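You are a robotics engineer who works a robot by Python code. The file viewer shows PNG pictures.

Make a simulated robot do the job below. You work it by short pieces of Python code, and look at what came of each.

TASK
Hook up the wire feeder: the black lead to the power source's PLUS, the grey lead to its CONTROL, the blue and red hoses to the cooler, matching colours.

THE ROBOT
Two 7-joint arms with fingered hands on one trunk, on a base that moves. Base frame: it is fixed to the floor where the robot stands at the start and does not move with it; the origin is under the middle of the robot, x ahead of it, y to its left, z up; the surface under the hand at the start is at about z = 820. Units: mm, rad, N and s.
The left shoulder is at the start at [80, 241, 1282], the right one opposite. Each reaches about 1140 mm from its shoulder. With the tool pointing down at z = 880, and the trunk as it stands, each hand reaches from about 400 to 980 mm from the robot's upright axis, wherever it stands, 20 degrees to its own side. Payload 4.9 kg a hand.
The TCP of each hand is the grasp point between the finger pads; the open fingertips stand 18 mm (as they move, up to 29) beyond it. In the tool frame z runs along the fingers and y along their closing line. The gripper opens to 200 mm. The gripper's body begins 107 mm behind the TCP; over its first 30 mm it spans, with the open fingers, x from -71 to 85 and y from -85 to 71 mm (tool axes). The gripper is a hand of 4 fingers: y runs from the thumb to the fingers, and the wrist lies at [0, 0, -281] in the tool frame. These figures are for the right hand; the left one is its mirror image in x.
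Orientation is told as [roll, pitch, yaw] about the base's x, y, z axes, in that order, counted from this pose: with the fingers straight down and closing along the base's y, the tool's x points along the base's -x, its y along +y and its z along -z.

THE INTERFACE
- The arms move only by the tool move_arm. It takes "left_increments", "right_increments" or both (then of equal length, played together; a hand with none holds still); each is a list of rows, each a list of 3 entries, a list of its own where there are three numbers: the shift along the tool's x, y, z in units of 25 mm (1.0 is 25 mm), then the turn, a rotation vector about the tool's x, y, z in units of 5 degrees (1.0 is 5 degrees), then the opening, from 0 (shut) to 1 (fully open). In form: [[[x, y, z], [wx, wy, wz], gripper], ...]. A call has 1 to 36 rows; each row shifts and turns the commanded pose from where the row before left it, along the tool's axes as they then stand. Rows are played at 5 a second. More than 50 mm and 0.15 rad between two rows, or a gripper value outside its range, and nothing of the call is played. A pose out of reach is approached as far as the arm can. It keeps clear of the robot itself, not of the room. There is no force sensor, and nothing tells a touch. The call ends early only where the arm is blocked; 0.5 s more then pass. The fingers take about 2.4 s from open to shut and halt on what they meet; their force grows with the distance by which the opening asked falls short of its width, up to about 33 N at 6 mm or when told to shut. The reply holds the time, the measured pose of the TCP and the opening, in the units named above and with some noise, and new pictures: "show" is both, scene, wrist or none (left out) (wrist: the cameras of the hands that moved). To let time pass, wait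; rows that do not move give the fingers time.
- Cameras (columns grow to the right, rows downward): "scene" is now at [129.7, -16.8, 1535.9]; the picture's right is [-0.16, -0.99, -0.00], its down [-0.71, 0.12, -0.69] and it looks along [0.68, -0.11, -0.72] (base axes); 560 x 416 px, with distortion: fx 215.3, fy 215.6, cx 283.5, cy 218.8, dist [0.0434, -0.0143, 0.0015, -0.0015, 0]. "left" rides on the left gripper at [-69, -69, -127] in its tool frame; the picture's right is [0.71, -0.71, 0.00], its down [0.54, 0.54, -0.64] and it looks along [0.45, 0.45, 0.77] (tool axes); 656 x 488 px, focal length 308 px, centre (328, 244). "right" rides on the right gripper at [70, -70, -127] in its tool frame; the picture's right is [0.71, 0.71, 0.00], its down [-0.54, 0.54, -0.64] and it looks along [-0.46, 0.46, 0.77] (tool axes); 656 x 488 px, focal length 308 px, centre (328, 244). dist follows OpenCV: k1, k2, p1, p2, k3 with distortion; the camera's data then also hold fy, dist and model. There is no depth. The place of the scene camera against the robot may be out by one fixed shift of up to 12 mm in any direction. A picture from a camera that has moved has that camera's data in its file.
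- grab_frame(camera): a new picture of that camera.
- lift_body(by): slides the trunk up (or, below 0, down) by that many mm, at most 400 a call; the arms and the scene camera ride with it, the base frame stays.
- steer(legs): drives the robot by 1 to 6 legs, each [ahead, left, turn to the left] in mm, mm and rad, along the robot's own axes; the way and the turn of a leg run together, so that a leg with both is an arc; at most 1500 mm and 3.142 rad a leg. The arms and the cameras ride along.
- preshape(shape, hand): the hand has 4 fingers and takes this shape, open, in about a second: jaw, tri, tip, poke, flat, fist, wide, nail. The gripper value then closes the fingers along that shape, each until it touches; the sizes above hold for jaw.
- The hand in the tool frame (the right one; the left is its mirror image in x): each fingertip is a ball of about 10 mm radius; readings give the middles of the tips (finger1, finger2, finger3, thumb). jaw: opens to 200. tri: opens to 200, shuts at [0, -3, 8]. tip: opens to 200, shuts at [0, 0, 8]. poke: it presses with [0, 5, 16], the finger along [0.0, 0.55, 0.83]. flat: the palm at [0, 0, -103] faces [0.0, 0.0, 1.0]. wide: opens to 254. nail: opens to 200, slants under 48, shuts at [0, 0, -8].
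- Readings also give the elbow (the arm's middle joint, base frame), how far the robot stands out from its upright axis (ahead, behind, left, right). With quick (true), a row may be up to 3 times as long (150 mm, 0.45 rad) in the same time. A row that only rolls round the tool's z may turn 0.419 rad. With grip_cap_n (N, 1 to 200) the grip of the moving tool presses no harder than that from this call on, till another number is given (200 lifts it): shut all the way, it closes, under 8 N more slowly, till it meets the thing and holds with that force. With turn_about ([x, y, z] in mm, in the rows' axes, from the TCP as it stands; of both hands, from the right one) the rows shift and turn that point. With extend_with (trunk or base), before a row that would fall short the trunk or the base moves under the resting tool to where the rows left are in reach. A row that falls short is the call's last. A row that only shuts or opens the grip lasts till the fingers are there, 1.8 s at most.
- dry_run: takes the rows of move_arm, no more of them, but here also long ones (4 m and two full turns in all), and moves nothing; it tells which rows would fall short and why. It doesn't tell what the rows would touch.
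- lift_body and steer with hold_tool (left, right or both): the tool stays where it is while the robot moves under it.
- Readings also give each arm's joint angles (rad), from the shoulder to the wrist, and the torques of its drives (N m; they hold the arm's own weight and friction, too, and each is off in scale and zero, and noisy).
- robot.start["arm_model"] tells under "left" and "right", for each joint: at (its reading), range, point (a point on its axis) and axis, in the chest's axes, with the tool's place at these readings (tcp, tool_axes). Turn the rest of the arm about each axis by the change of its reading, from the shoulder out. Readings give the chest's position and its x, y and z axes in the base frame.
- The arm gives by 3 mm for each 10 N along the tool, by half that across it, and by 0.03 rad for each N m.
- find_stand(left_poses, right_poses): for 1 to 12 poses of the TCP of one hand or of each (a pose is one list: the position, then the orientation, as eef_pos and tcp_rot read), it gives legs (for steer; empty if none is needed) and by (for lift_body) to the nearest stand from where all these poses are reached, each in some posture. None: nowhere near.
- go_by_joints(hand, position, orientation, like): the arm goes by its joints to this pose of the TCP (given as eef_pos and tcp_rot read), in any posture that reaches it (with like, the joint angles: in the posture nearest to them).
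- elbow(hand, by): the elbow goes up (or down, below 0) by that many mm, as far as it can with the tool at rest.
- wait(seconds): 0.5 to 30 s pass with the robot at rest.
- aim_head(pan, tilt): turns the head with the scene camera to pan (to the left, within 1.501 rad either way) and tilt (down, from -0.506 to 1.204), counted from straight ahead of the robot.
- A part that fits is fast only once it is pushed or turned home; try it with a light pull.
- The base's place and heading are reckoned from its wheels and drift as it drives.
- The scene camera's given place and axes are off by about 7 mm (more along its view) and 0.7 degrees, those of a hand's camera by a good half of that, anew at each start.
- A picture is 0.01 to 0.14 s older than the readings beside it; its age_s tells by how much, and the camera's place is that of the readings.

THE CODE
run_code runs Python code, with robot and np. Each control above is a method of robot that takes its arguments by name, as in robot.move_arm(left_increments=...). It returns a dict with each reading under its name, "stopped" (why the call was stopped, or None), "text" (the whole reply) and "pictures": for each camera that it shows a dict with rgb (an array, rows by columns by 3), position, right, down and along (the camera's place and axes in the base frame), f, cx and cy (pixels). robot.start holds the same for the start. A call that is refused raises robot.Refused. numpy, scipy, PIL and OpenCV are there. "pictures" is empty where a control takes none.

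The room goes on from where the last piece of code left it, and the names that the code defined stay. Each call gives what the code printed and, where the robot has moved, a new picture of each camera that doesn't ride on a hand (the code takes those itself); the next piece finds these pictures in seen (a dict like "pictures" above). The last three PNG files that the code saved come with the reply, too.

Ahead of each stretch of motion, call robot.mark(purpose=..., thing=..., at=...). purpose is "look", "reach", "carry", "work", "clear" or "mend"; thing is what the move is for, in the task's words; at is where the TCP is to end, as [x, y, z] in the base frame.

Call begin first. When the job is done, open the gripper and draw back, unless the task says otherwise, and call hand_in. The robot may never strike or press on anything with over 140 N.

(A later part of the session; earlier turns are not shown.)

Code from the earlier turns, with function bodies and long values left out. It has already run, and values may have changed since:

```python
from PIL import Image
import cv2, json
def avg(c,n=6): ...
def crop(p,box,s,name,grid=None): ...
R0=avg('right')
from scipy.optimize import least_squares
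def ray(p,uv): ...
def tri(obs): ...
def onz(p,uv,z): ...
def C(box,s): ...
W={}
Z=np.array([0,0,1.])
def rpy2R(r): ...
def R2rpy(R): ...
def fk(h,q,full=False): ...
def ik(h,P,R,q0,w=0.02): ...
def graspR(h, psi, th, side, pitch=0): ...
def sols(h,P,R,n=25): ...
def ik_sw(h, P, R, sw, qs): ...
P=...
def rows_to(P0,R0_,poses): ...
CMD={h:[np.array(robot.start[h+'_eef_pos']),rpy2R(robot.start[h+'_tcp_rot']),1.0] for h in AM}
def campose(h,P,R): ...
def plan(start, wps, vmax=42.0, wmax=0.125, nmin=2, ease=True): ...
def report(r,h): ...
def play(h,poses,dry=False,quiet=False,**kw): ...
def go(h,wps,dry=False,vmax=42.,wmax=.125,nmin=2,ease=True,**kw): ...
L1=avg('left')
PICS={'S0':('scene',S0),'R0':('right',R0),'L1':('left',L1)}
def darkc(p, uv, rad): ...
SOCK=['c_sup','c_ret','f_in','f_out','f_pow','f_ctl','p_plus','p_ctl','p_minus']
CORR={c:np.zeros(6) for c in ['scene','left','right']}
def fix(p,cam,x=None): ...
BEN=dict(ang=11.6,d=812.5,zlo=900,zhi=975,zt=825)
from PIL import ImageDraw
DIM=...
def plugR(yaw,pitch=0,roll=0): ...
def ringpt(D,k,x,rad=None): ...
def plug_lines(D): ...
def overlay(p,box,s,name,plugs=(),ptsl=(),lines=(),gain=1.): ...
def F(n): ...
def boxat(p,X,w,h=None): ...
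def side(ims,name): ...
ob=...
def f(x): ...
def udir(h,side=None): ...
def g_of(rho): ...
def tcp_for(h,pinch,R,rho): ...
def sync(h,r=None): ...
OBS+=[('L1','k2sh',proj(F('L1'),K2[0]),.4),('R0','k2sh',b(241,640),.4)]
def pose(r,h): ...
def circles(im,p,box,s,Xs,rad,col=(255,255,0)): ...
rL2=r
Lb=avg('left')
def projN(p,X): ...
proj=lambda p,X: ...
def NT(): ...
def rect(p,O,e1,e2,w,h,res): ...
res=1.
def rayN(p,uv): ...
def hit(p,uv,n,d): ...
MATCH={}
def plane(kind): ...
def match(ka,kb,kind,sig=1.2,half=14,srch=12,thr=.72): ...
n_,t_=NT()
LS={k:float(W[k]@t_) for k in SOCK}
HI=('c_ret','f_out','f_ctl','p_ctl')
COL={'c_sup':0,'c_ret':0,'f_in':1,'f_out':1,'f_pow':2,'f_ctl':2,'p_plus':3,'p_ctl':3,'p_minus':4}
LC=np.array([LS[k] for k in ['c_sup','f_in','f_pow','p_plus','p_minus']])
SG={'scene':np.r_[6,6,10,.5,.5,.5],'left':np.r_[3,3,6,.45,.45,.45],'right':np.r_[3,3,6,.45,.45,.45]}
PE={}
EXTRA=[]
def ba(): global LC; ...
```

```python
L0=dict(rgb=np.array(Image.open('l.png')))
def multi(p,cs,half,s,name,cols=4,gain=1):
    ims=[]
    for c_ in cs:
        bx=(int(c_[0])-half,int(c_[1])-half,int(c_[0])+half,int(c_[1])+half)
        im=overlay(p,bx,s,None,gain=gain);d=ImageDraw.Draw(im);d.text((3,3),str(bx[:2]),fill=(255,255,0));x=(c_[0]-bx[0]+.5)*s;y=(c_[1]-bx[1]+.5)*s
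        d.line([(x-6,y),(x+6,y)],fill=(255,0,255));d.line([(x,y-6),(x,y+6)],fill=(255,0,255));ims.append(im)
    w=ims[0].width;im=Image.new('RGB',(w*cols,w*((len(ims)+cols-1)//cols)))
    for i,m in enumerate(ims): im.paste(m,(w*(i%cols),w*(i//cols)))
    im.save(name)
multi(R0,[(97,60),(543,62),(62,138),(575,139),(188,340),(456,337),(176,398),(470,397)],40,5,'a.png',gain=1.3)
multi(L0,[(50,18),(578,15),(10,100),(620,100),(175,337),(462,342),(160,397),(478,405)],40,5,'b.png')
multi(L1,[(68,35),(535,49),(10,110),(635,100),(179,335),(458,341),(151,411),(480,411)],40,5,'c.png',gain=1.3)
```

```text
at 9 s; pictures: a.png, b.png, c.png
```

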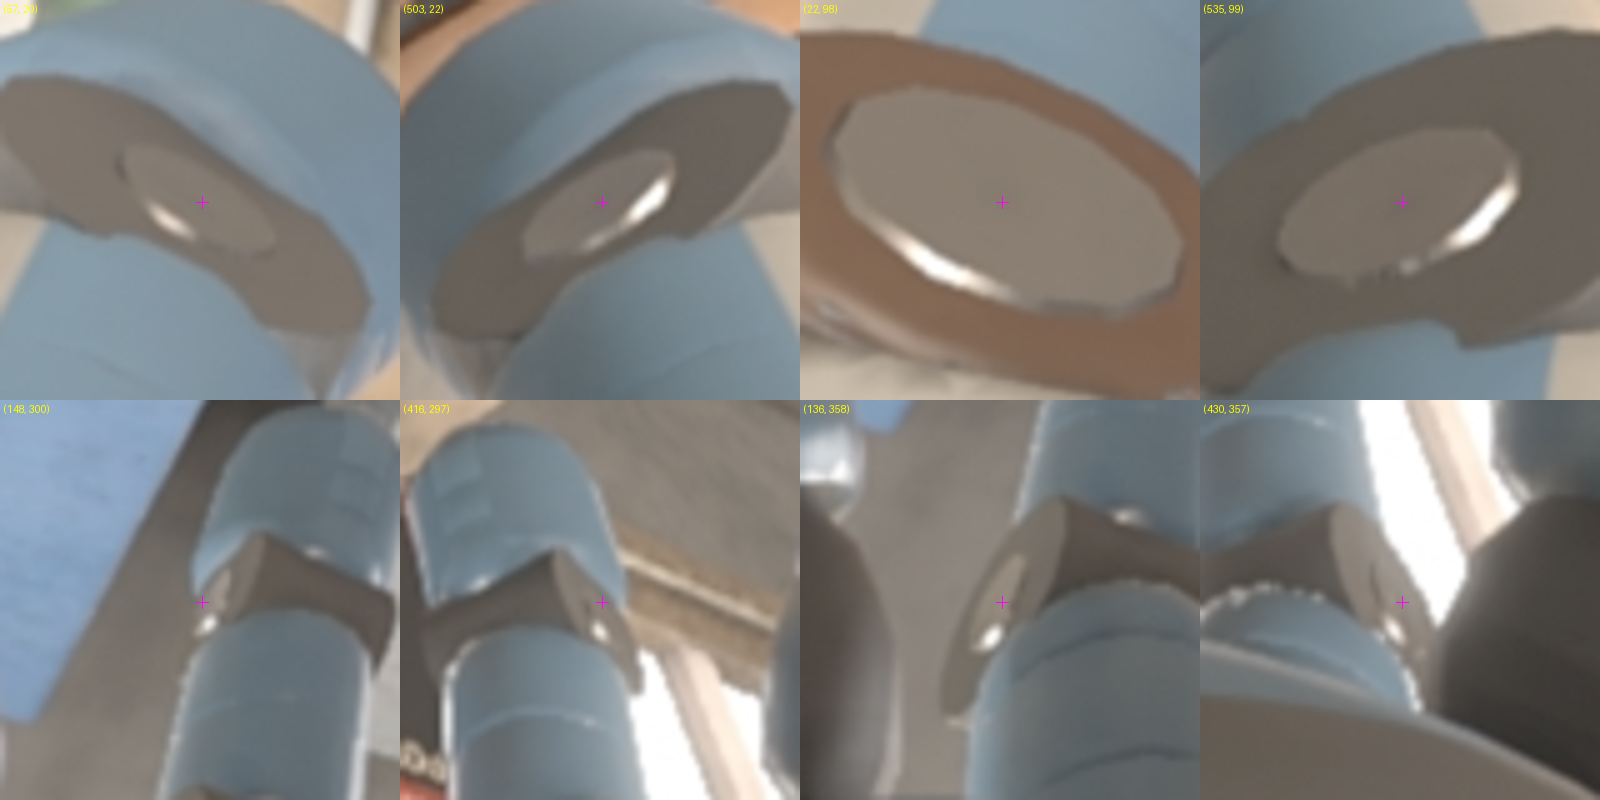

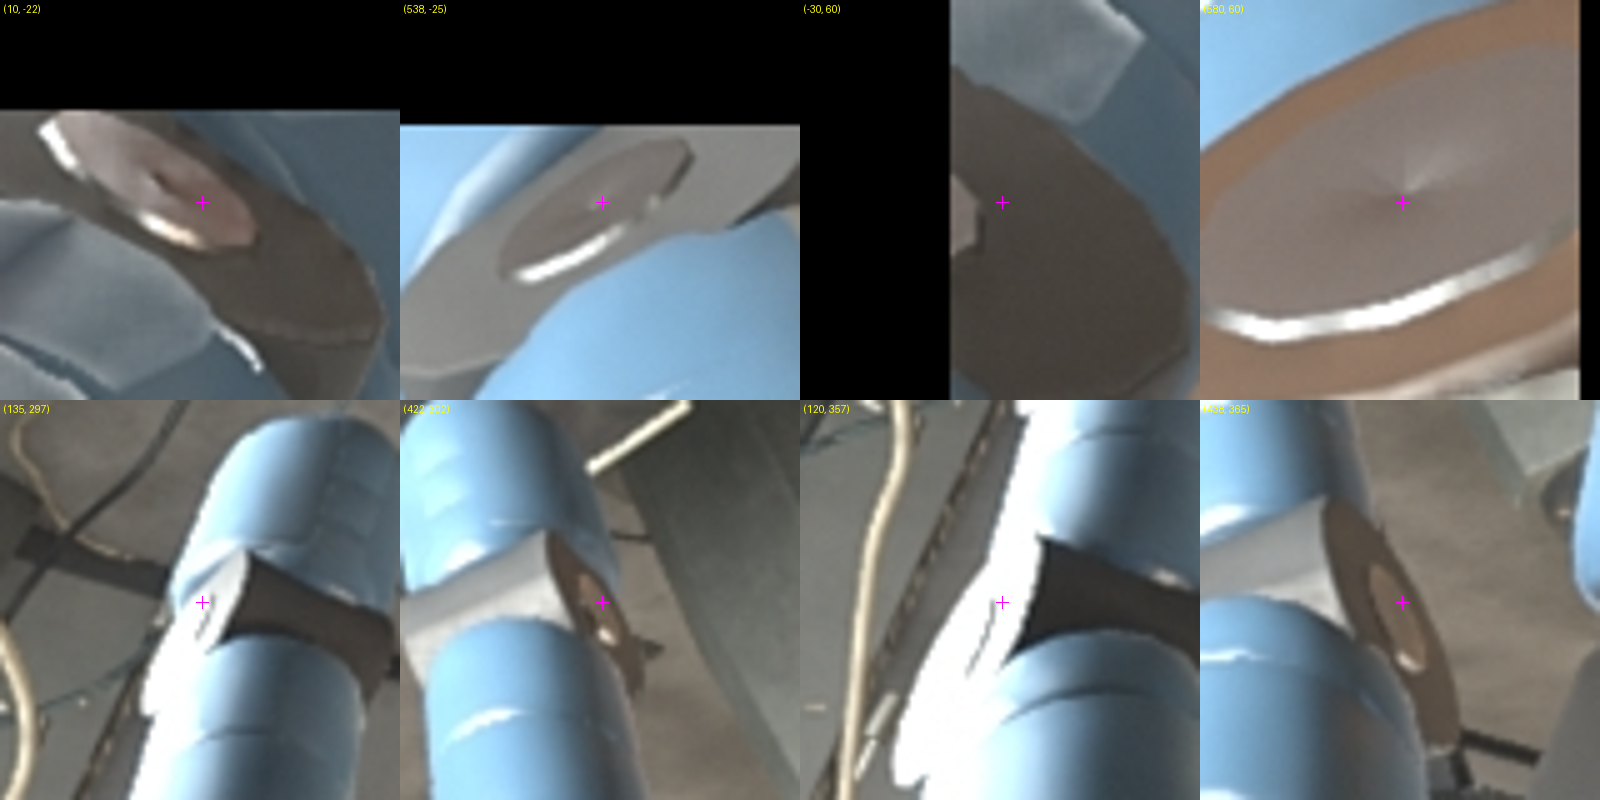

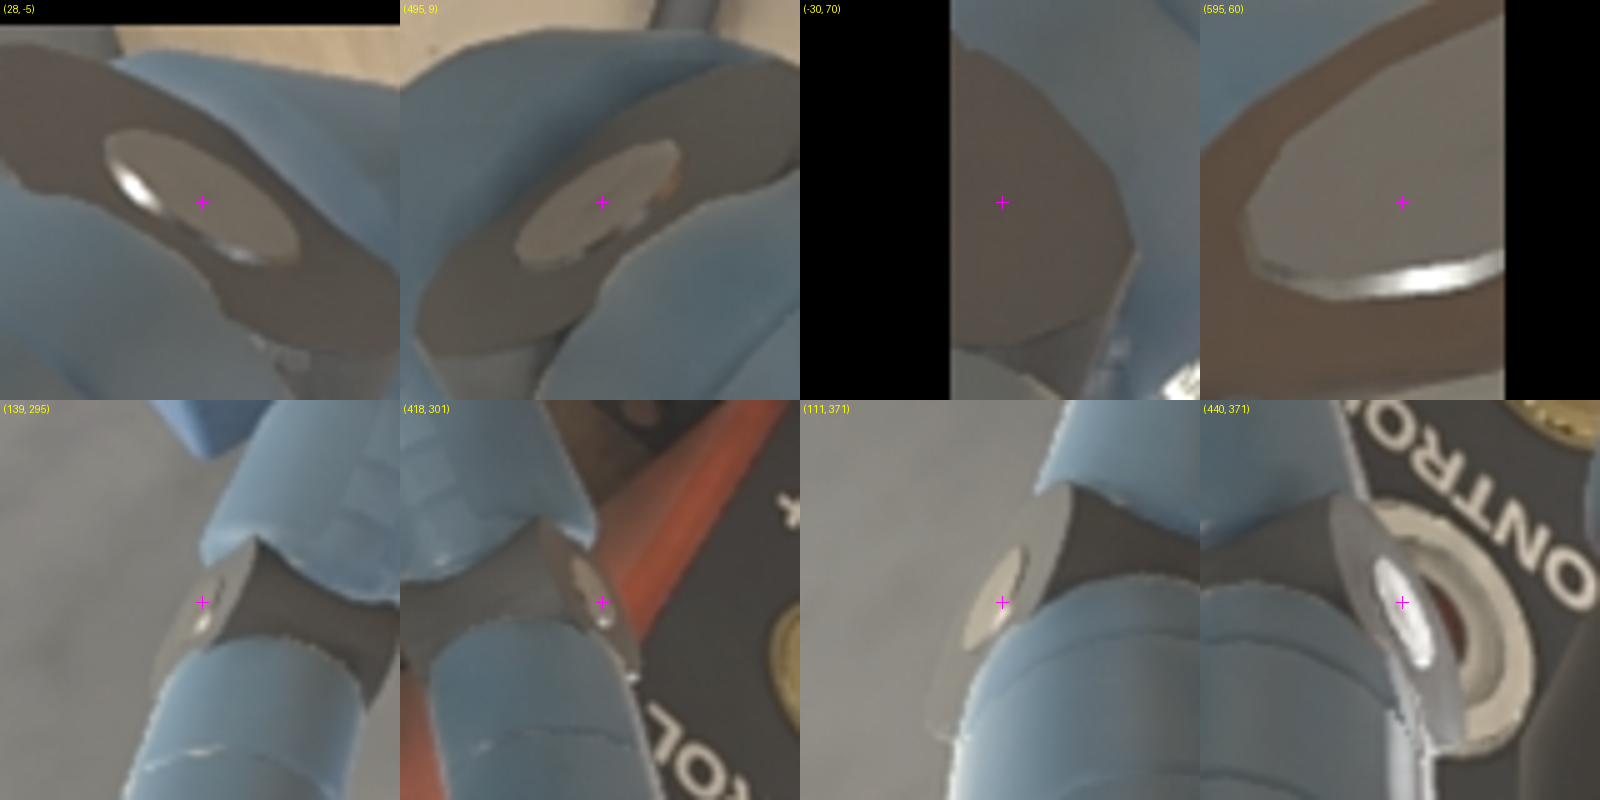

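```python
def camtool(h,x=None):
    sx=-1 if h=='left' else 1;s40,c40=np.sin(np.radians(40)),np.cos(np.radians(40));q=.5**.5
    al=np.array([-q*s40*sx,q*s40,c40]);dn=np.array([-q*c40*sx,q*c40,-s40])
    return fix(dict(position=np.array([69.4*sx,-69.4,-127.]),right=np.cross(dn,al),down=dn,along=al,f=307.7,cx=328.,cy=244.),h,x)
X_,Y_=np.array([1.,0,0]),np.array([0,1.,0])
# (radial direction, side of the cap that the camera sees) for: near image-left, near image-right, far image-left, far image-right
FR={'right':[(-Y_,X_),(X_,-Y_),(-X_,-Y_),(Y_,X_)],'left':[(-X_,-Y_),(-Y_,-X_),(Y_,-X_),(X_,-Y_)]}
HUB={'dist':[('right',0,(96.2,59.8)),('right',1,(542.4,62)),('right',2,(190,340.6)),('right',3,(454,338.5)),('left',0,(41,13.5)),('left',1,(577,16)),('left',2,(174.5,340.5)),('left',3,(460.5,342))],
     'mid':[('right',0,(62.8,137.4)),('right',1,(574,139)),('right',2,(175.3,398)),('right',3,(467.3,397.5)),('left',1,(620.5,97.5)),('left',3,(477,407))]}
def hubfit(cr,obs):
    cp={h:camtool(h,cr[h]) for h in ['left','right']};A=np.zeros((3,3));b=np.zeros(3);Bs=[]
    for h,i,uv in obs:
        B=np.c_[FR[h][i][0],FR[h][i][1],Z];Bs.append(B);o,d=ray(cp[h],uv);o,d=B.T@o,B.T@d;M=np.eye(3)-np.outer(d,d);A+=M;b+=M@o
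    X=np.linalg.solve(A,b);return X,np.concatenate([(projN(cp[h],B@X)-uv)*((B@X-cp[h]['position'])@cp[h]['along'])/308/.5 for (h,i,uv),B in zip(obs,Bs)])
EXTRA[:]=[lambda cr:hubfit(cr,HUB['dist'])[1],lambda cr:hubfit(cr,HUB['mid'])[1]]
SG['left'][2]=SG['right'][2]=9
ba();print([hubfit(CORR,HUB[k]) for k in HUB]);print(np.diff(LC))
```

```text
{'ang': 13.0, 'd': 814.64, 'zlo': 896.24, 'zhi': 971.25, 'zt': 820.94, 'dp': 815.19} sd [0.1  1.68 0.92 0.93 0.9  1.72] l [-499.68 -329.87 -199.81  -29.72  100.04]
  scene [-1.62 -0.78  6.1  -0.07 -0.47 -0.14] sd [4.41 4.55 2.53 0.28 0.27 0.15]
  left [ 4.58  1.85 14.45 -0.31  0.31 -0.25] sd [0.31 1.85 0.8  0.09 0.06 0.06]
  right [ 2.5  -0.22 -0.15  0.06  0.11 -0.25] sd [0.35 1.94 0.88 0.07 0.09 0.08]
  rms {'sock': 0.43, ('L1', 'L2', 'table'): 0.4, ('L1', 'L2', 'panel'): 0.32, ('L1', 'R0', 'table'): 0.31, ('L1', 'R0', 'panel'): 0.16, ('L2', 'R0', 'table'): 0.44, 'prior': 0.59, 'x0': 0.88, 'x1': 0.73}
[(array([105.38,   9.37, -19.7 ]), array([-0.24, -0.31,  0.67, -0.15,  0.89, -2.07,  1.11,  1.73,  0.19, -0.24, -1.09,  0.73,  0.16,  0.75, -0.1 , -0.11])), (array([ 91.42,  10.76, -59.16]), array([-0.77,  0.08, -1.13,  0.51, -0.24, -1.18,  0.7 ,  0.3 ,  1.32,  0.32, -0.42, -0.32]))]
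[169.8  130.07 170.09 129.76]
at 9 s; pictures: none, as the robot has not moved
```

```python
for ka,kb,sg in [('L1','L2',1.2),('L1','R0',2.),('L2','R0',2.)]:
    for kind in ['table','panel']: match(ka,kb,kind,sg)
OBS[:]=[o for o in OBS if o[0]!='L2']
for k,rad in [('c_sup',7),('c_ret',8)]:
    u2,d=darkc(Lb,proj(F('L2'),W[k]),rad);print(k,u2-proj(F('L2'),W[k]),d)
    if d<9: OBS.append(('L2',k,u2,.25))
ba()
a=C((275,0),12);b=C((200,20),4.5)
def f(x):
    D=dict(R=x[4],L=x[5]);R=plugR(x[3]);O=x[:3]
    return np.concatenate([proj(F('L1'),O+R@ringpt(D,k,-D['L']*e))-uv for k,e,uv in ob]+[proj(F('R0'),O)-b(241,640),proj(F('R0'),O+R@[-D['L'],0,0])-b(334,690),[(x[2]-x[4]-BEN['zt'])*2]])
s_=least_squares(f,[720,-300,850,-80,12,48]);print(s_.x,np.abs(s_.fun).max())
DIM['k'].update(R=s_.x[4],L=s_.x[5]);K2=(s_.x[:3],plugR(s_.x[3]))
Pt,Rt=pose(rL2,'left');tips=[Pt+Rt@np.array(t) for t in rL2['left_fingertips']]
bx=(0,60,656,488);circles(overlay(F('L2'),bx,2.4,None,[(DIM['k'],*K2)]),F('L2'),bx,2.4,tips,10).save('a.png')
```

```text
L1 L2 table 41 [ 1.02 -0.34]
L1 L2 panel 2 [ 3.62 -0.38]
L1 R0 table 161 [-0.05  0.71]
L1 R0 panel 7 [0.16 0.57]
L2 R0 table 70 [-0.95  1.11]
L2 R0 panel 0 
c_sup [-0.48 -0.19] 6.188429379211442
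c_ret [-0.39 -0.36] 7.10856486442072
{'ang': 12.95, 'd': 815.12, 'zlo': 896.41, 'zhi': 971.44, 'zt': 820.97, 'dp': 815.93} sd [0.1  1.68 0.91 0.93 0.9  1.71] l [-499.23 -329.06 -198.89  -28.54  101.41]
  scene [-1.98 -0.66  4.78 -0.06 -0.46 -0.1 ] sd [4.42 4.54 2.51 0.28 0.27 0.15]
  left [ 4.61  1.93 14.1  -0.35  0.29 -0.23] sd [0.31 1.85 0.79 0.08 0.06 0.06]
  right [ 2.49 -0.13 -0.52  0.03  0.12 -0.25] sd [0.35 1.94 0.87 0.07 0.09 0.08]
  rms {'sock': 0.31, ('L1', 'L2', 'table'): 0.37, ('L1', 'L2', 'panel'): 0.4, ('L1', 'R0', 'table'): 0.31, ('L1', 'R0', 'panel'): 0.87, ('L2', 'R0', 'table'): 0.44, 'prior': 0.57, 'x0': 0.87, 'x1': 0.73}
[ 732.44 -292.37  831.97  -77.07   10.97   46.21] 0.7861753242502871
at 9 s; pictures: a.png
```

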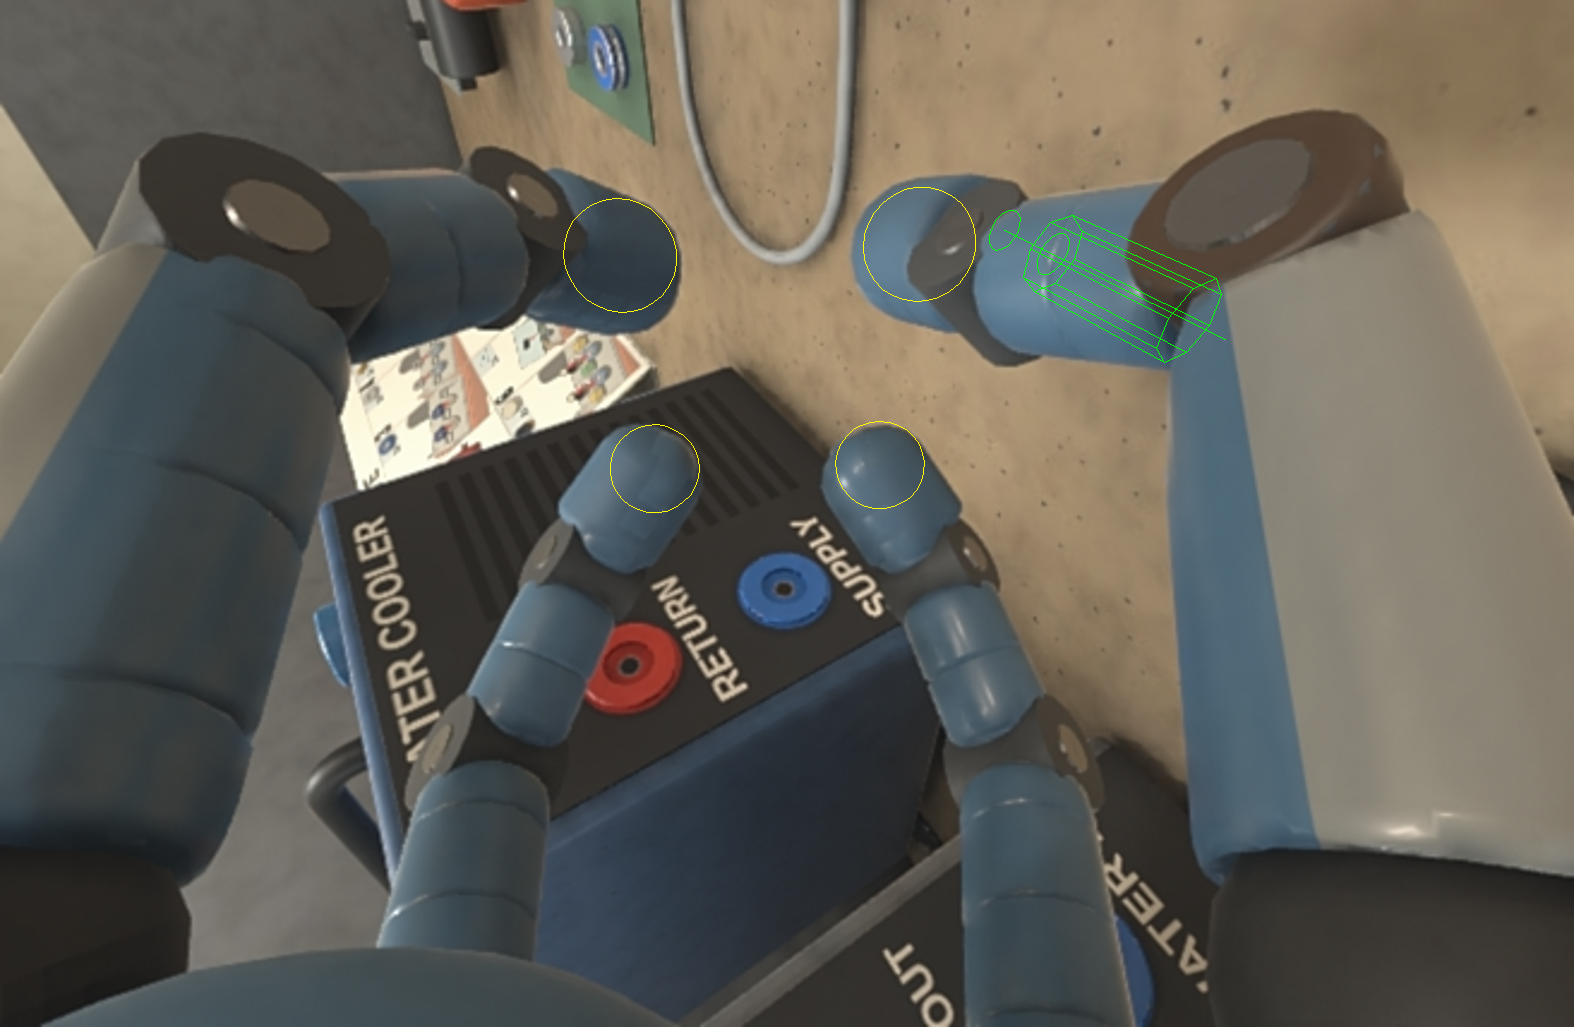

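```python
a=C((0,60),2.4);cp=camtool('left')
J={}
for nm,w,obs in [('dist',9.4,[(530,193),(960,235),(545,560),(973,553)]),('mid',10.8,[(277,215),(1238,193),(440,748),(1072,745)])]:
    J[nm]=[]
    for i,uv in enumerate(obs):
        X=hit(cp,a(*uv),FR['left'][i][1],w)[0];J[nm].append((X@FR['left'][i][0],X[2]))
    J[nm]=np.array(J[nm]);print(nm,J[nm].tolist())
X,_=hubfit(CORR,[('left',i,a(*uv)) for i,uv in enumerate([(530,193),(960,235),(545,560),(973,553)])]);print(X)
X,_=hubfit(CORR,[('left',i,a(*uv)) for i,uv in enumerate([(277,215),(1238,193),(440,748),(1072,745)])]);print(X)
```

```text
dist [[55.21921236200891, -12.467177213975049], [50.81129864644534, -18.944549276366843], [55.525124754277414, -14.500629804655617], [53.771821364268, -13.260363706267128]]
mid [[72.06187183804283, -50.42359730215611], [76.08776815089571, -50.956579819979524], [71.65616877128386, -50.44459550223054], [70.85290225542678, -49.940498420413775]]
[ 52.8    9.98 -15.89]
[ 74.44   9.43 -48.65]
at 9 s; pictures: none, as the robot has not moved
```

```python
ZT=7.2;DIM['k'].update(R=11.,L=46.)
sync('left',rL2)
pinK=K2[0]-K2[1][:,0]*35;Rg=graspR('left',-77.1,52,'R')
LOW={'left':(3,2),'right':(3,2)}
def tipsW(r,h):
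    Pt,Rt=pose(r,h);return np.array([Pt+Rt@np.array(t) for t in r[h+'_fingertips']])
mid=np.mean([rL2['left_fingertips'][i] for i in (3,2)],0)
Pg=np.r_[pinK[:2],821+14.5]-Rg@mid;print(Pg)
r=go('left',[(Pg+[0,0,35],Rg,CMD['left'][2]),(Pg,Rg,CMD['left'][2])],vmax=24)
def relplug(X,K): return (np.array(X)-K[0])@K[1]
print(relplug(tipsW(r,'left'),K2))
PICS['L3']=('left',avg('left'));PICS['R3']=('right',avg('right'))
bx=(180,90,520,330);circles(overlay(F('L3'),bx,4,None,[(DIM['k'],*K2)]),F('L3'),bx,4,tipsW(r,'left'),10).save('a.png')
bx=boxat(F('R3'),pinK,50,40);circles(overlay(F('R3'),bx,10,None),F('R3'),bx,10,tipsW(r,'left'),10).save('b.png')
```

```text
[ 728.31 -268.38  860.8 ]
left t 11.0 stopped None pos [ 728.3 -269.7  860.5] err [-0.01 -1.32 -0.3 ] rot err deg [-0.09 -0.01  0.02] w 64.6
  q [-1.168, 1.299, 1.803, 1.422, -0.414, -1.48, -1.054] elbow [287.1, -137.5, 1152.8] chest z 1280.8
  tips [[-41.3, -0.5, 8.1], [0.5, 41.6, 7.3], [41.3, 0.3, 8.2], [0.0, -41.5, 7.9]]
[[  1.09 -28.52  46.32]
 [  0.6   30.81  46.96]
 [-34.37  30.45   0.61]
 [-34.83 -28.31   0.53]]
at 11 s; pictures: scene, a.png, b.png
```

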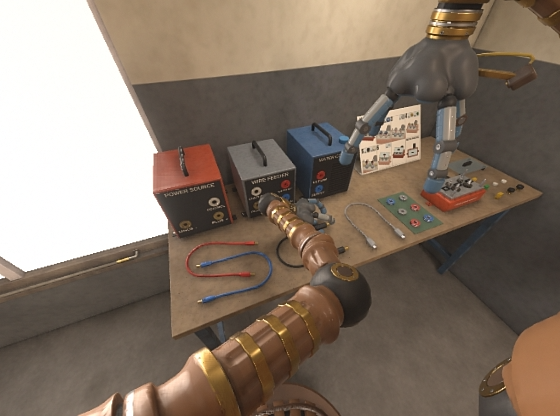

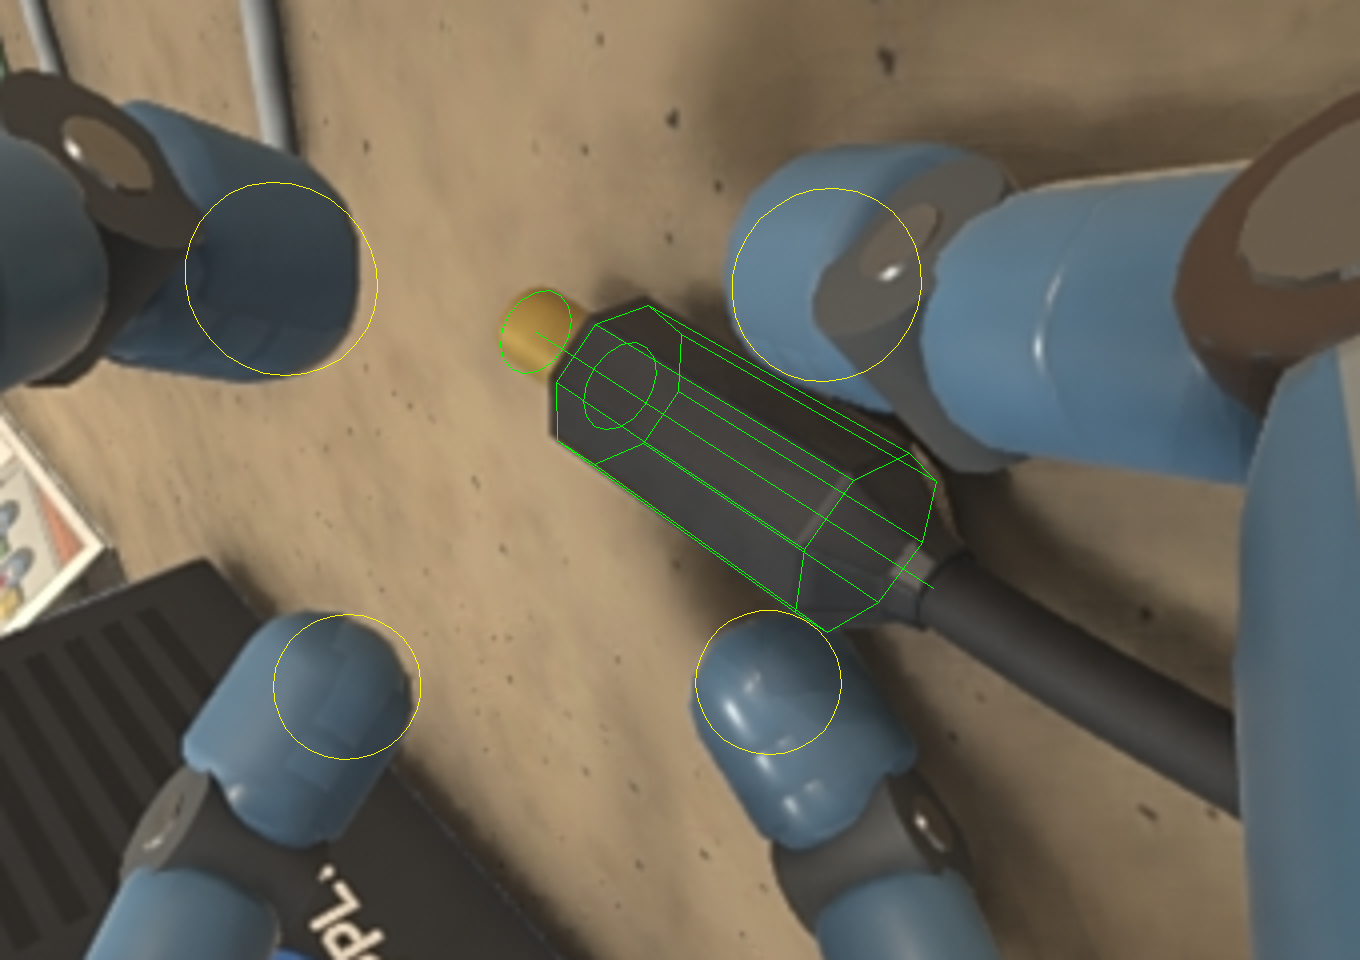

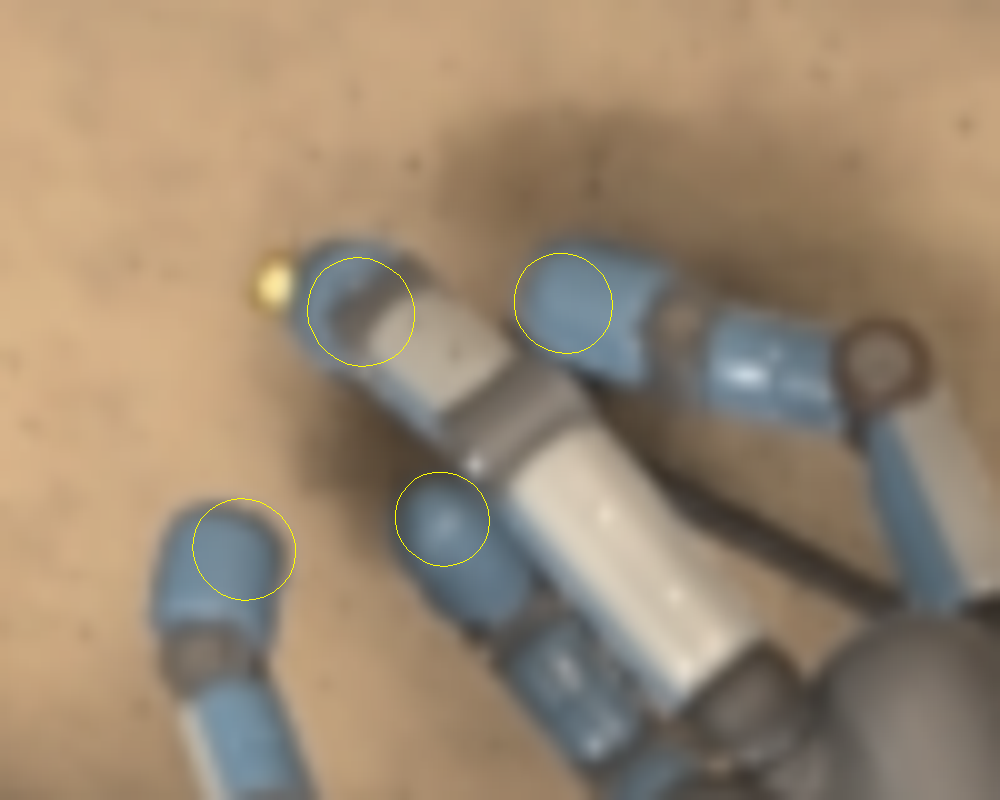

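```python
ZT=8.
def close_on(h,rho0,rho1,shift=np.zeros(3),n=3):
    P,R,_=CMD[h];u=R@udir(h);ps=[]
    for i in range(1,n+1):
        ps.append((P+shift*min(1,i/2)-u*(rho0-rho1)*(i-1)/n,R,g_of(rho0-(rho0-rho1)*i/n)))
    Pe=P+shift-u*(rho0-rho1)
    ps+=[(Pe,R,0.),(Pe,R,0.),(Pe,R,0.),(Pe,R,0.)]
    return play(h,ps)
r=close_on('left',29.4,21.3,shift=K2[1]@np.array([0,-1.,0]))
print(relplug(tipsW(r,'left'),K2))
def look(h,r,plugs=(),name='a.png',bx=(180,90,520,330),s=4,key=None,gain=1.,ptsl=()):
    p=avg(h,3)
    if key: PICS[key]=(h,p)
    p=fix(p,h);circles(overlay(p,bx,s,None,plugs,ptsl,gain=gain),p,bx,s,tipsW(r,h),10).save(name);return p
p=look('left',r,[(DIM['k'],*K2)],key='L4')
```

```text
left t 13.1 stopped None pos [ 727.  -263.7  854.3] err [ 0.78  0.04 -0.11] rot err deg [-0.07 -0.16  0.08] w 26.9
  q [-1.164, 1.288, 1.808, 1.428, -0.403, -1.487, -1.063] elbow [286.8, -136.0, 1149.1] chest z 1280.9
  tips [[-14.2, 0.7, 8.1], [0.4, 14.0, 7.6], [29.2, 0.4, 8.1], [0.0, -28.9, 9.4]]
[[-16.29  -8.43  25.64]
 [-17.27  11.3   25.27]
 [-35.3   22.09   1.33]
 [-34.27 -19.28   0.38]]
at 13 s; pictures: scene, a.png
```

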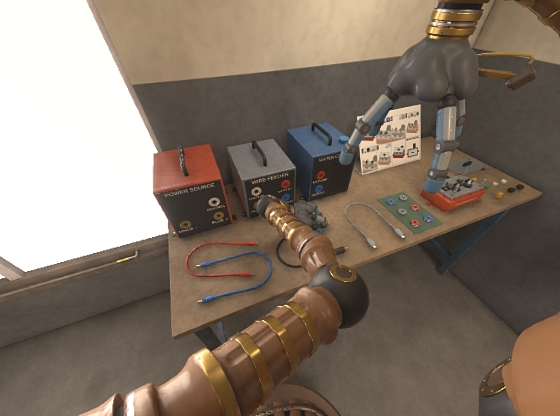

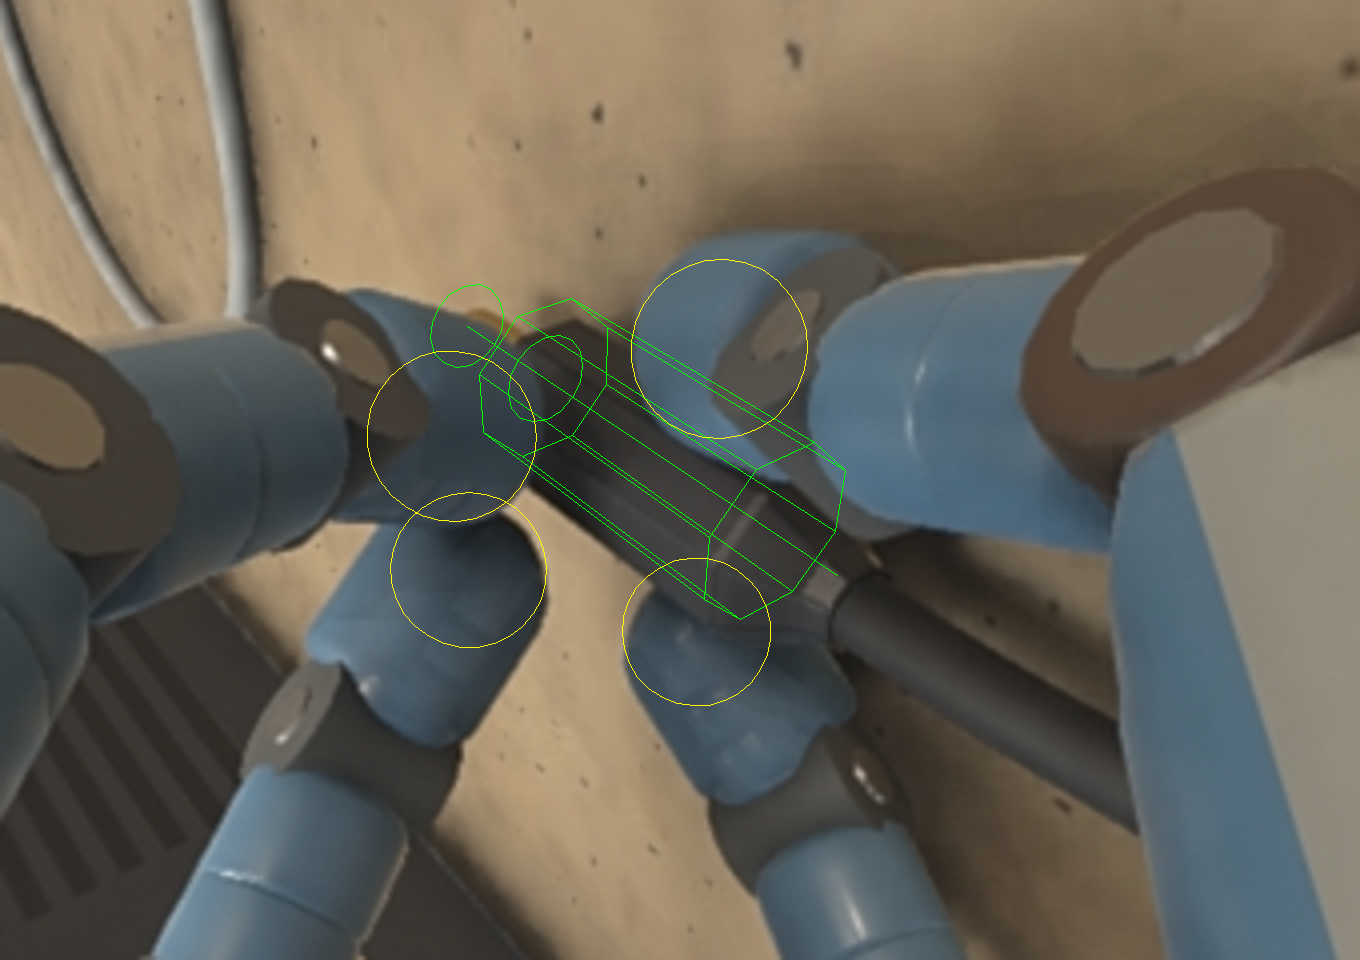

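```python
def inhand(r,h,K):
    Pt,Rt=pose(r,h);return Rt.T@(K[0]-Pt),Rt.T@K[1]
def world(r,h,G):
    Pt,Rt=pose(r,h);return Pt+Rt@G[0],Rt@G[1]
G=inhand(r,'left',K2);rL4=r
n_,t_=NT()
robot.mark(purpose='carry',thing='black lead to power source PLUS',at=(W['p_plus']-n_*25+Z*22).round().tolist())
P0,Rg,_=CMD['left']
r=go('left',[(P0+Z*30+t_*5,Rg,0),(P0+Z*66+t_*70+n_*10,graspR('left',-62,52,'R'),0)],vmax=28)
p=look('left',r,[(DIM['k'],*world(r,'left',G))],key='L5',gain=1.5,bx=(240,130,440,290),s=7)
crop(PICS['L4'][1],(240,130,440,290),7,'b.png');Image.fromarray((255*(np.array(Image.open('b.png'))/255.)**(1/1.5)).astype(np.uint8)).save('b.png')
PICS['R5']=('right',avg('right'));overlay(F('R5'),(180,60,480,330),4,'c.png',[(DIM['k'],*world(r,'left',G))])
```

```text
left t 14.8 stopped None pos [ 721.2 -194.5  918.8] err [ 0.92 -1.22 -1.61] rot err deg [-0.1  -0.18  0.14] w 0.2
  q [-1.274, 1.386, 1.829, 1.761, -0.415, -1.473, -0.984] elbow [245.3, -164.7, 1191.0] chest z 1284.4
  tips [[-10.2, 0.8, 9.7], [1.1, 9.5, 9.8], [14.5, -0.4, 9.0], [0.6, -12.8, 9.6]]
at 15 s; pictures: scene, a.png, b.png, c.png
```

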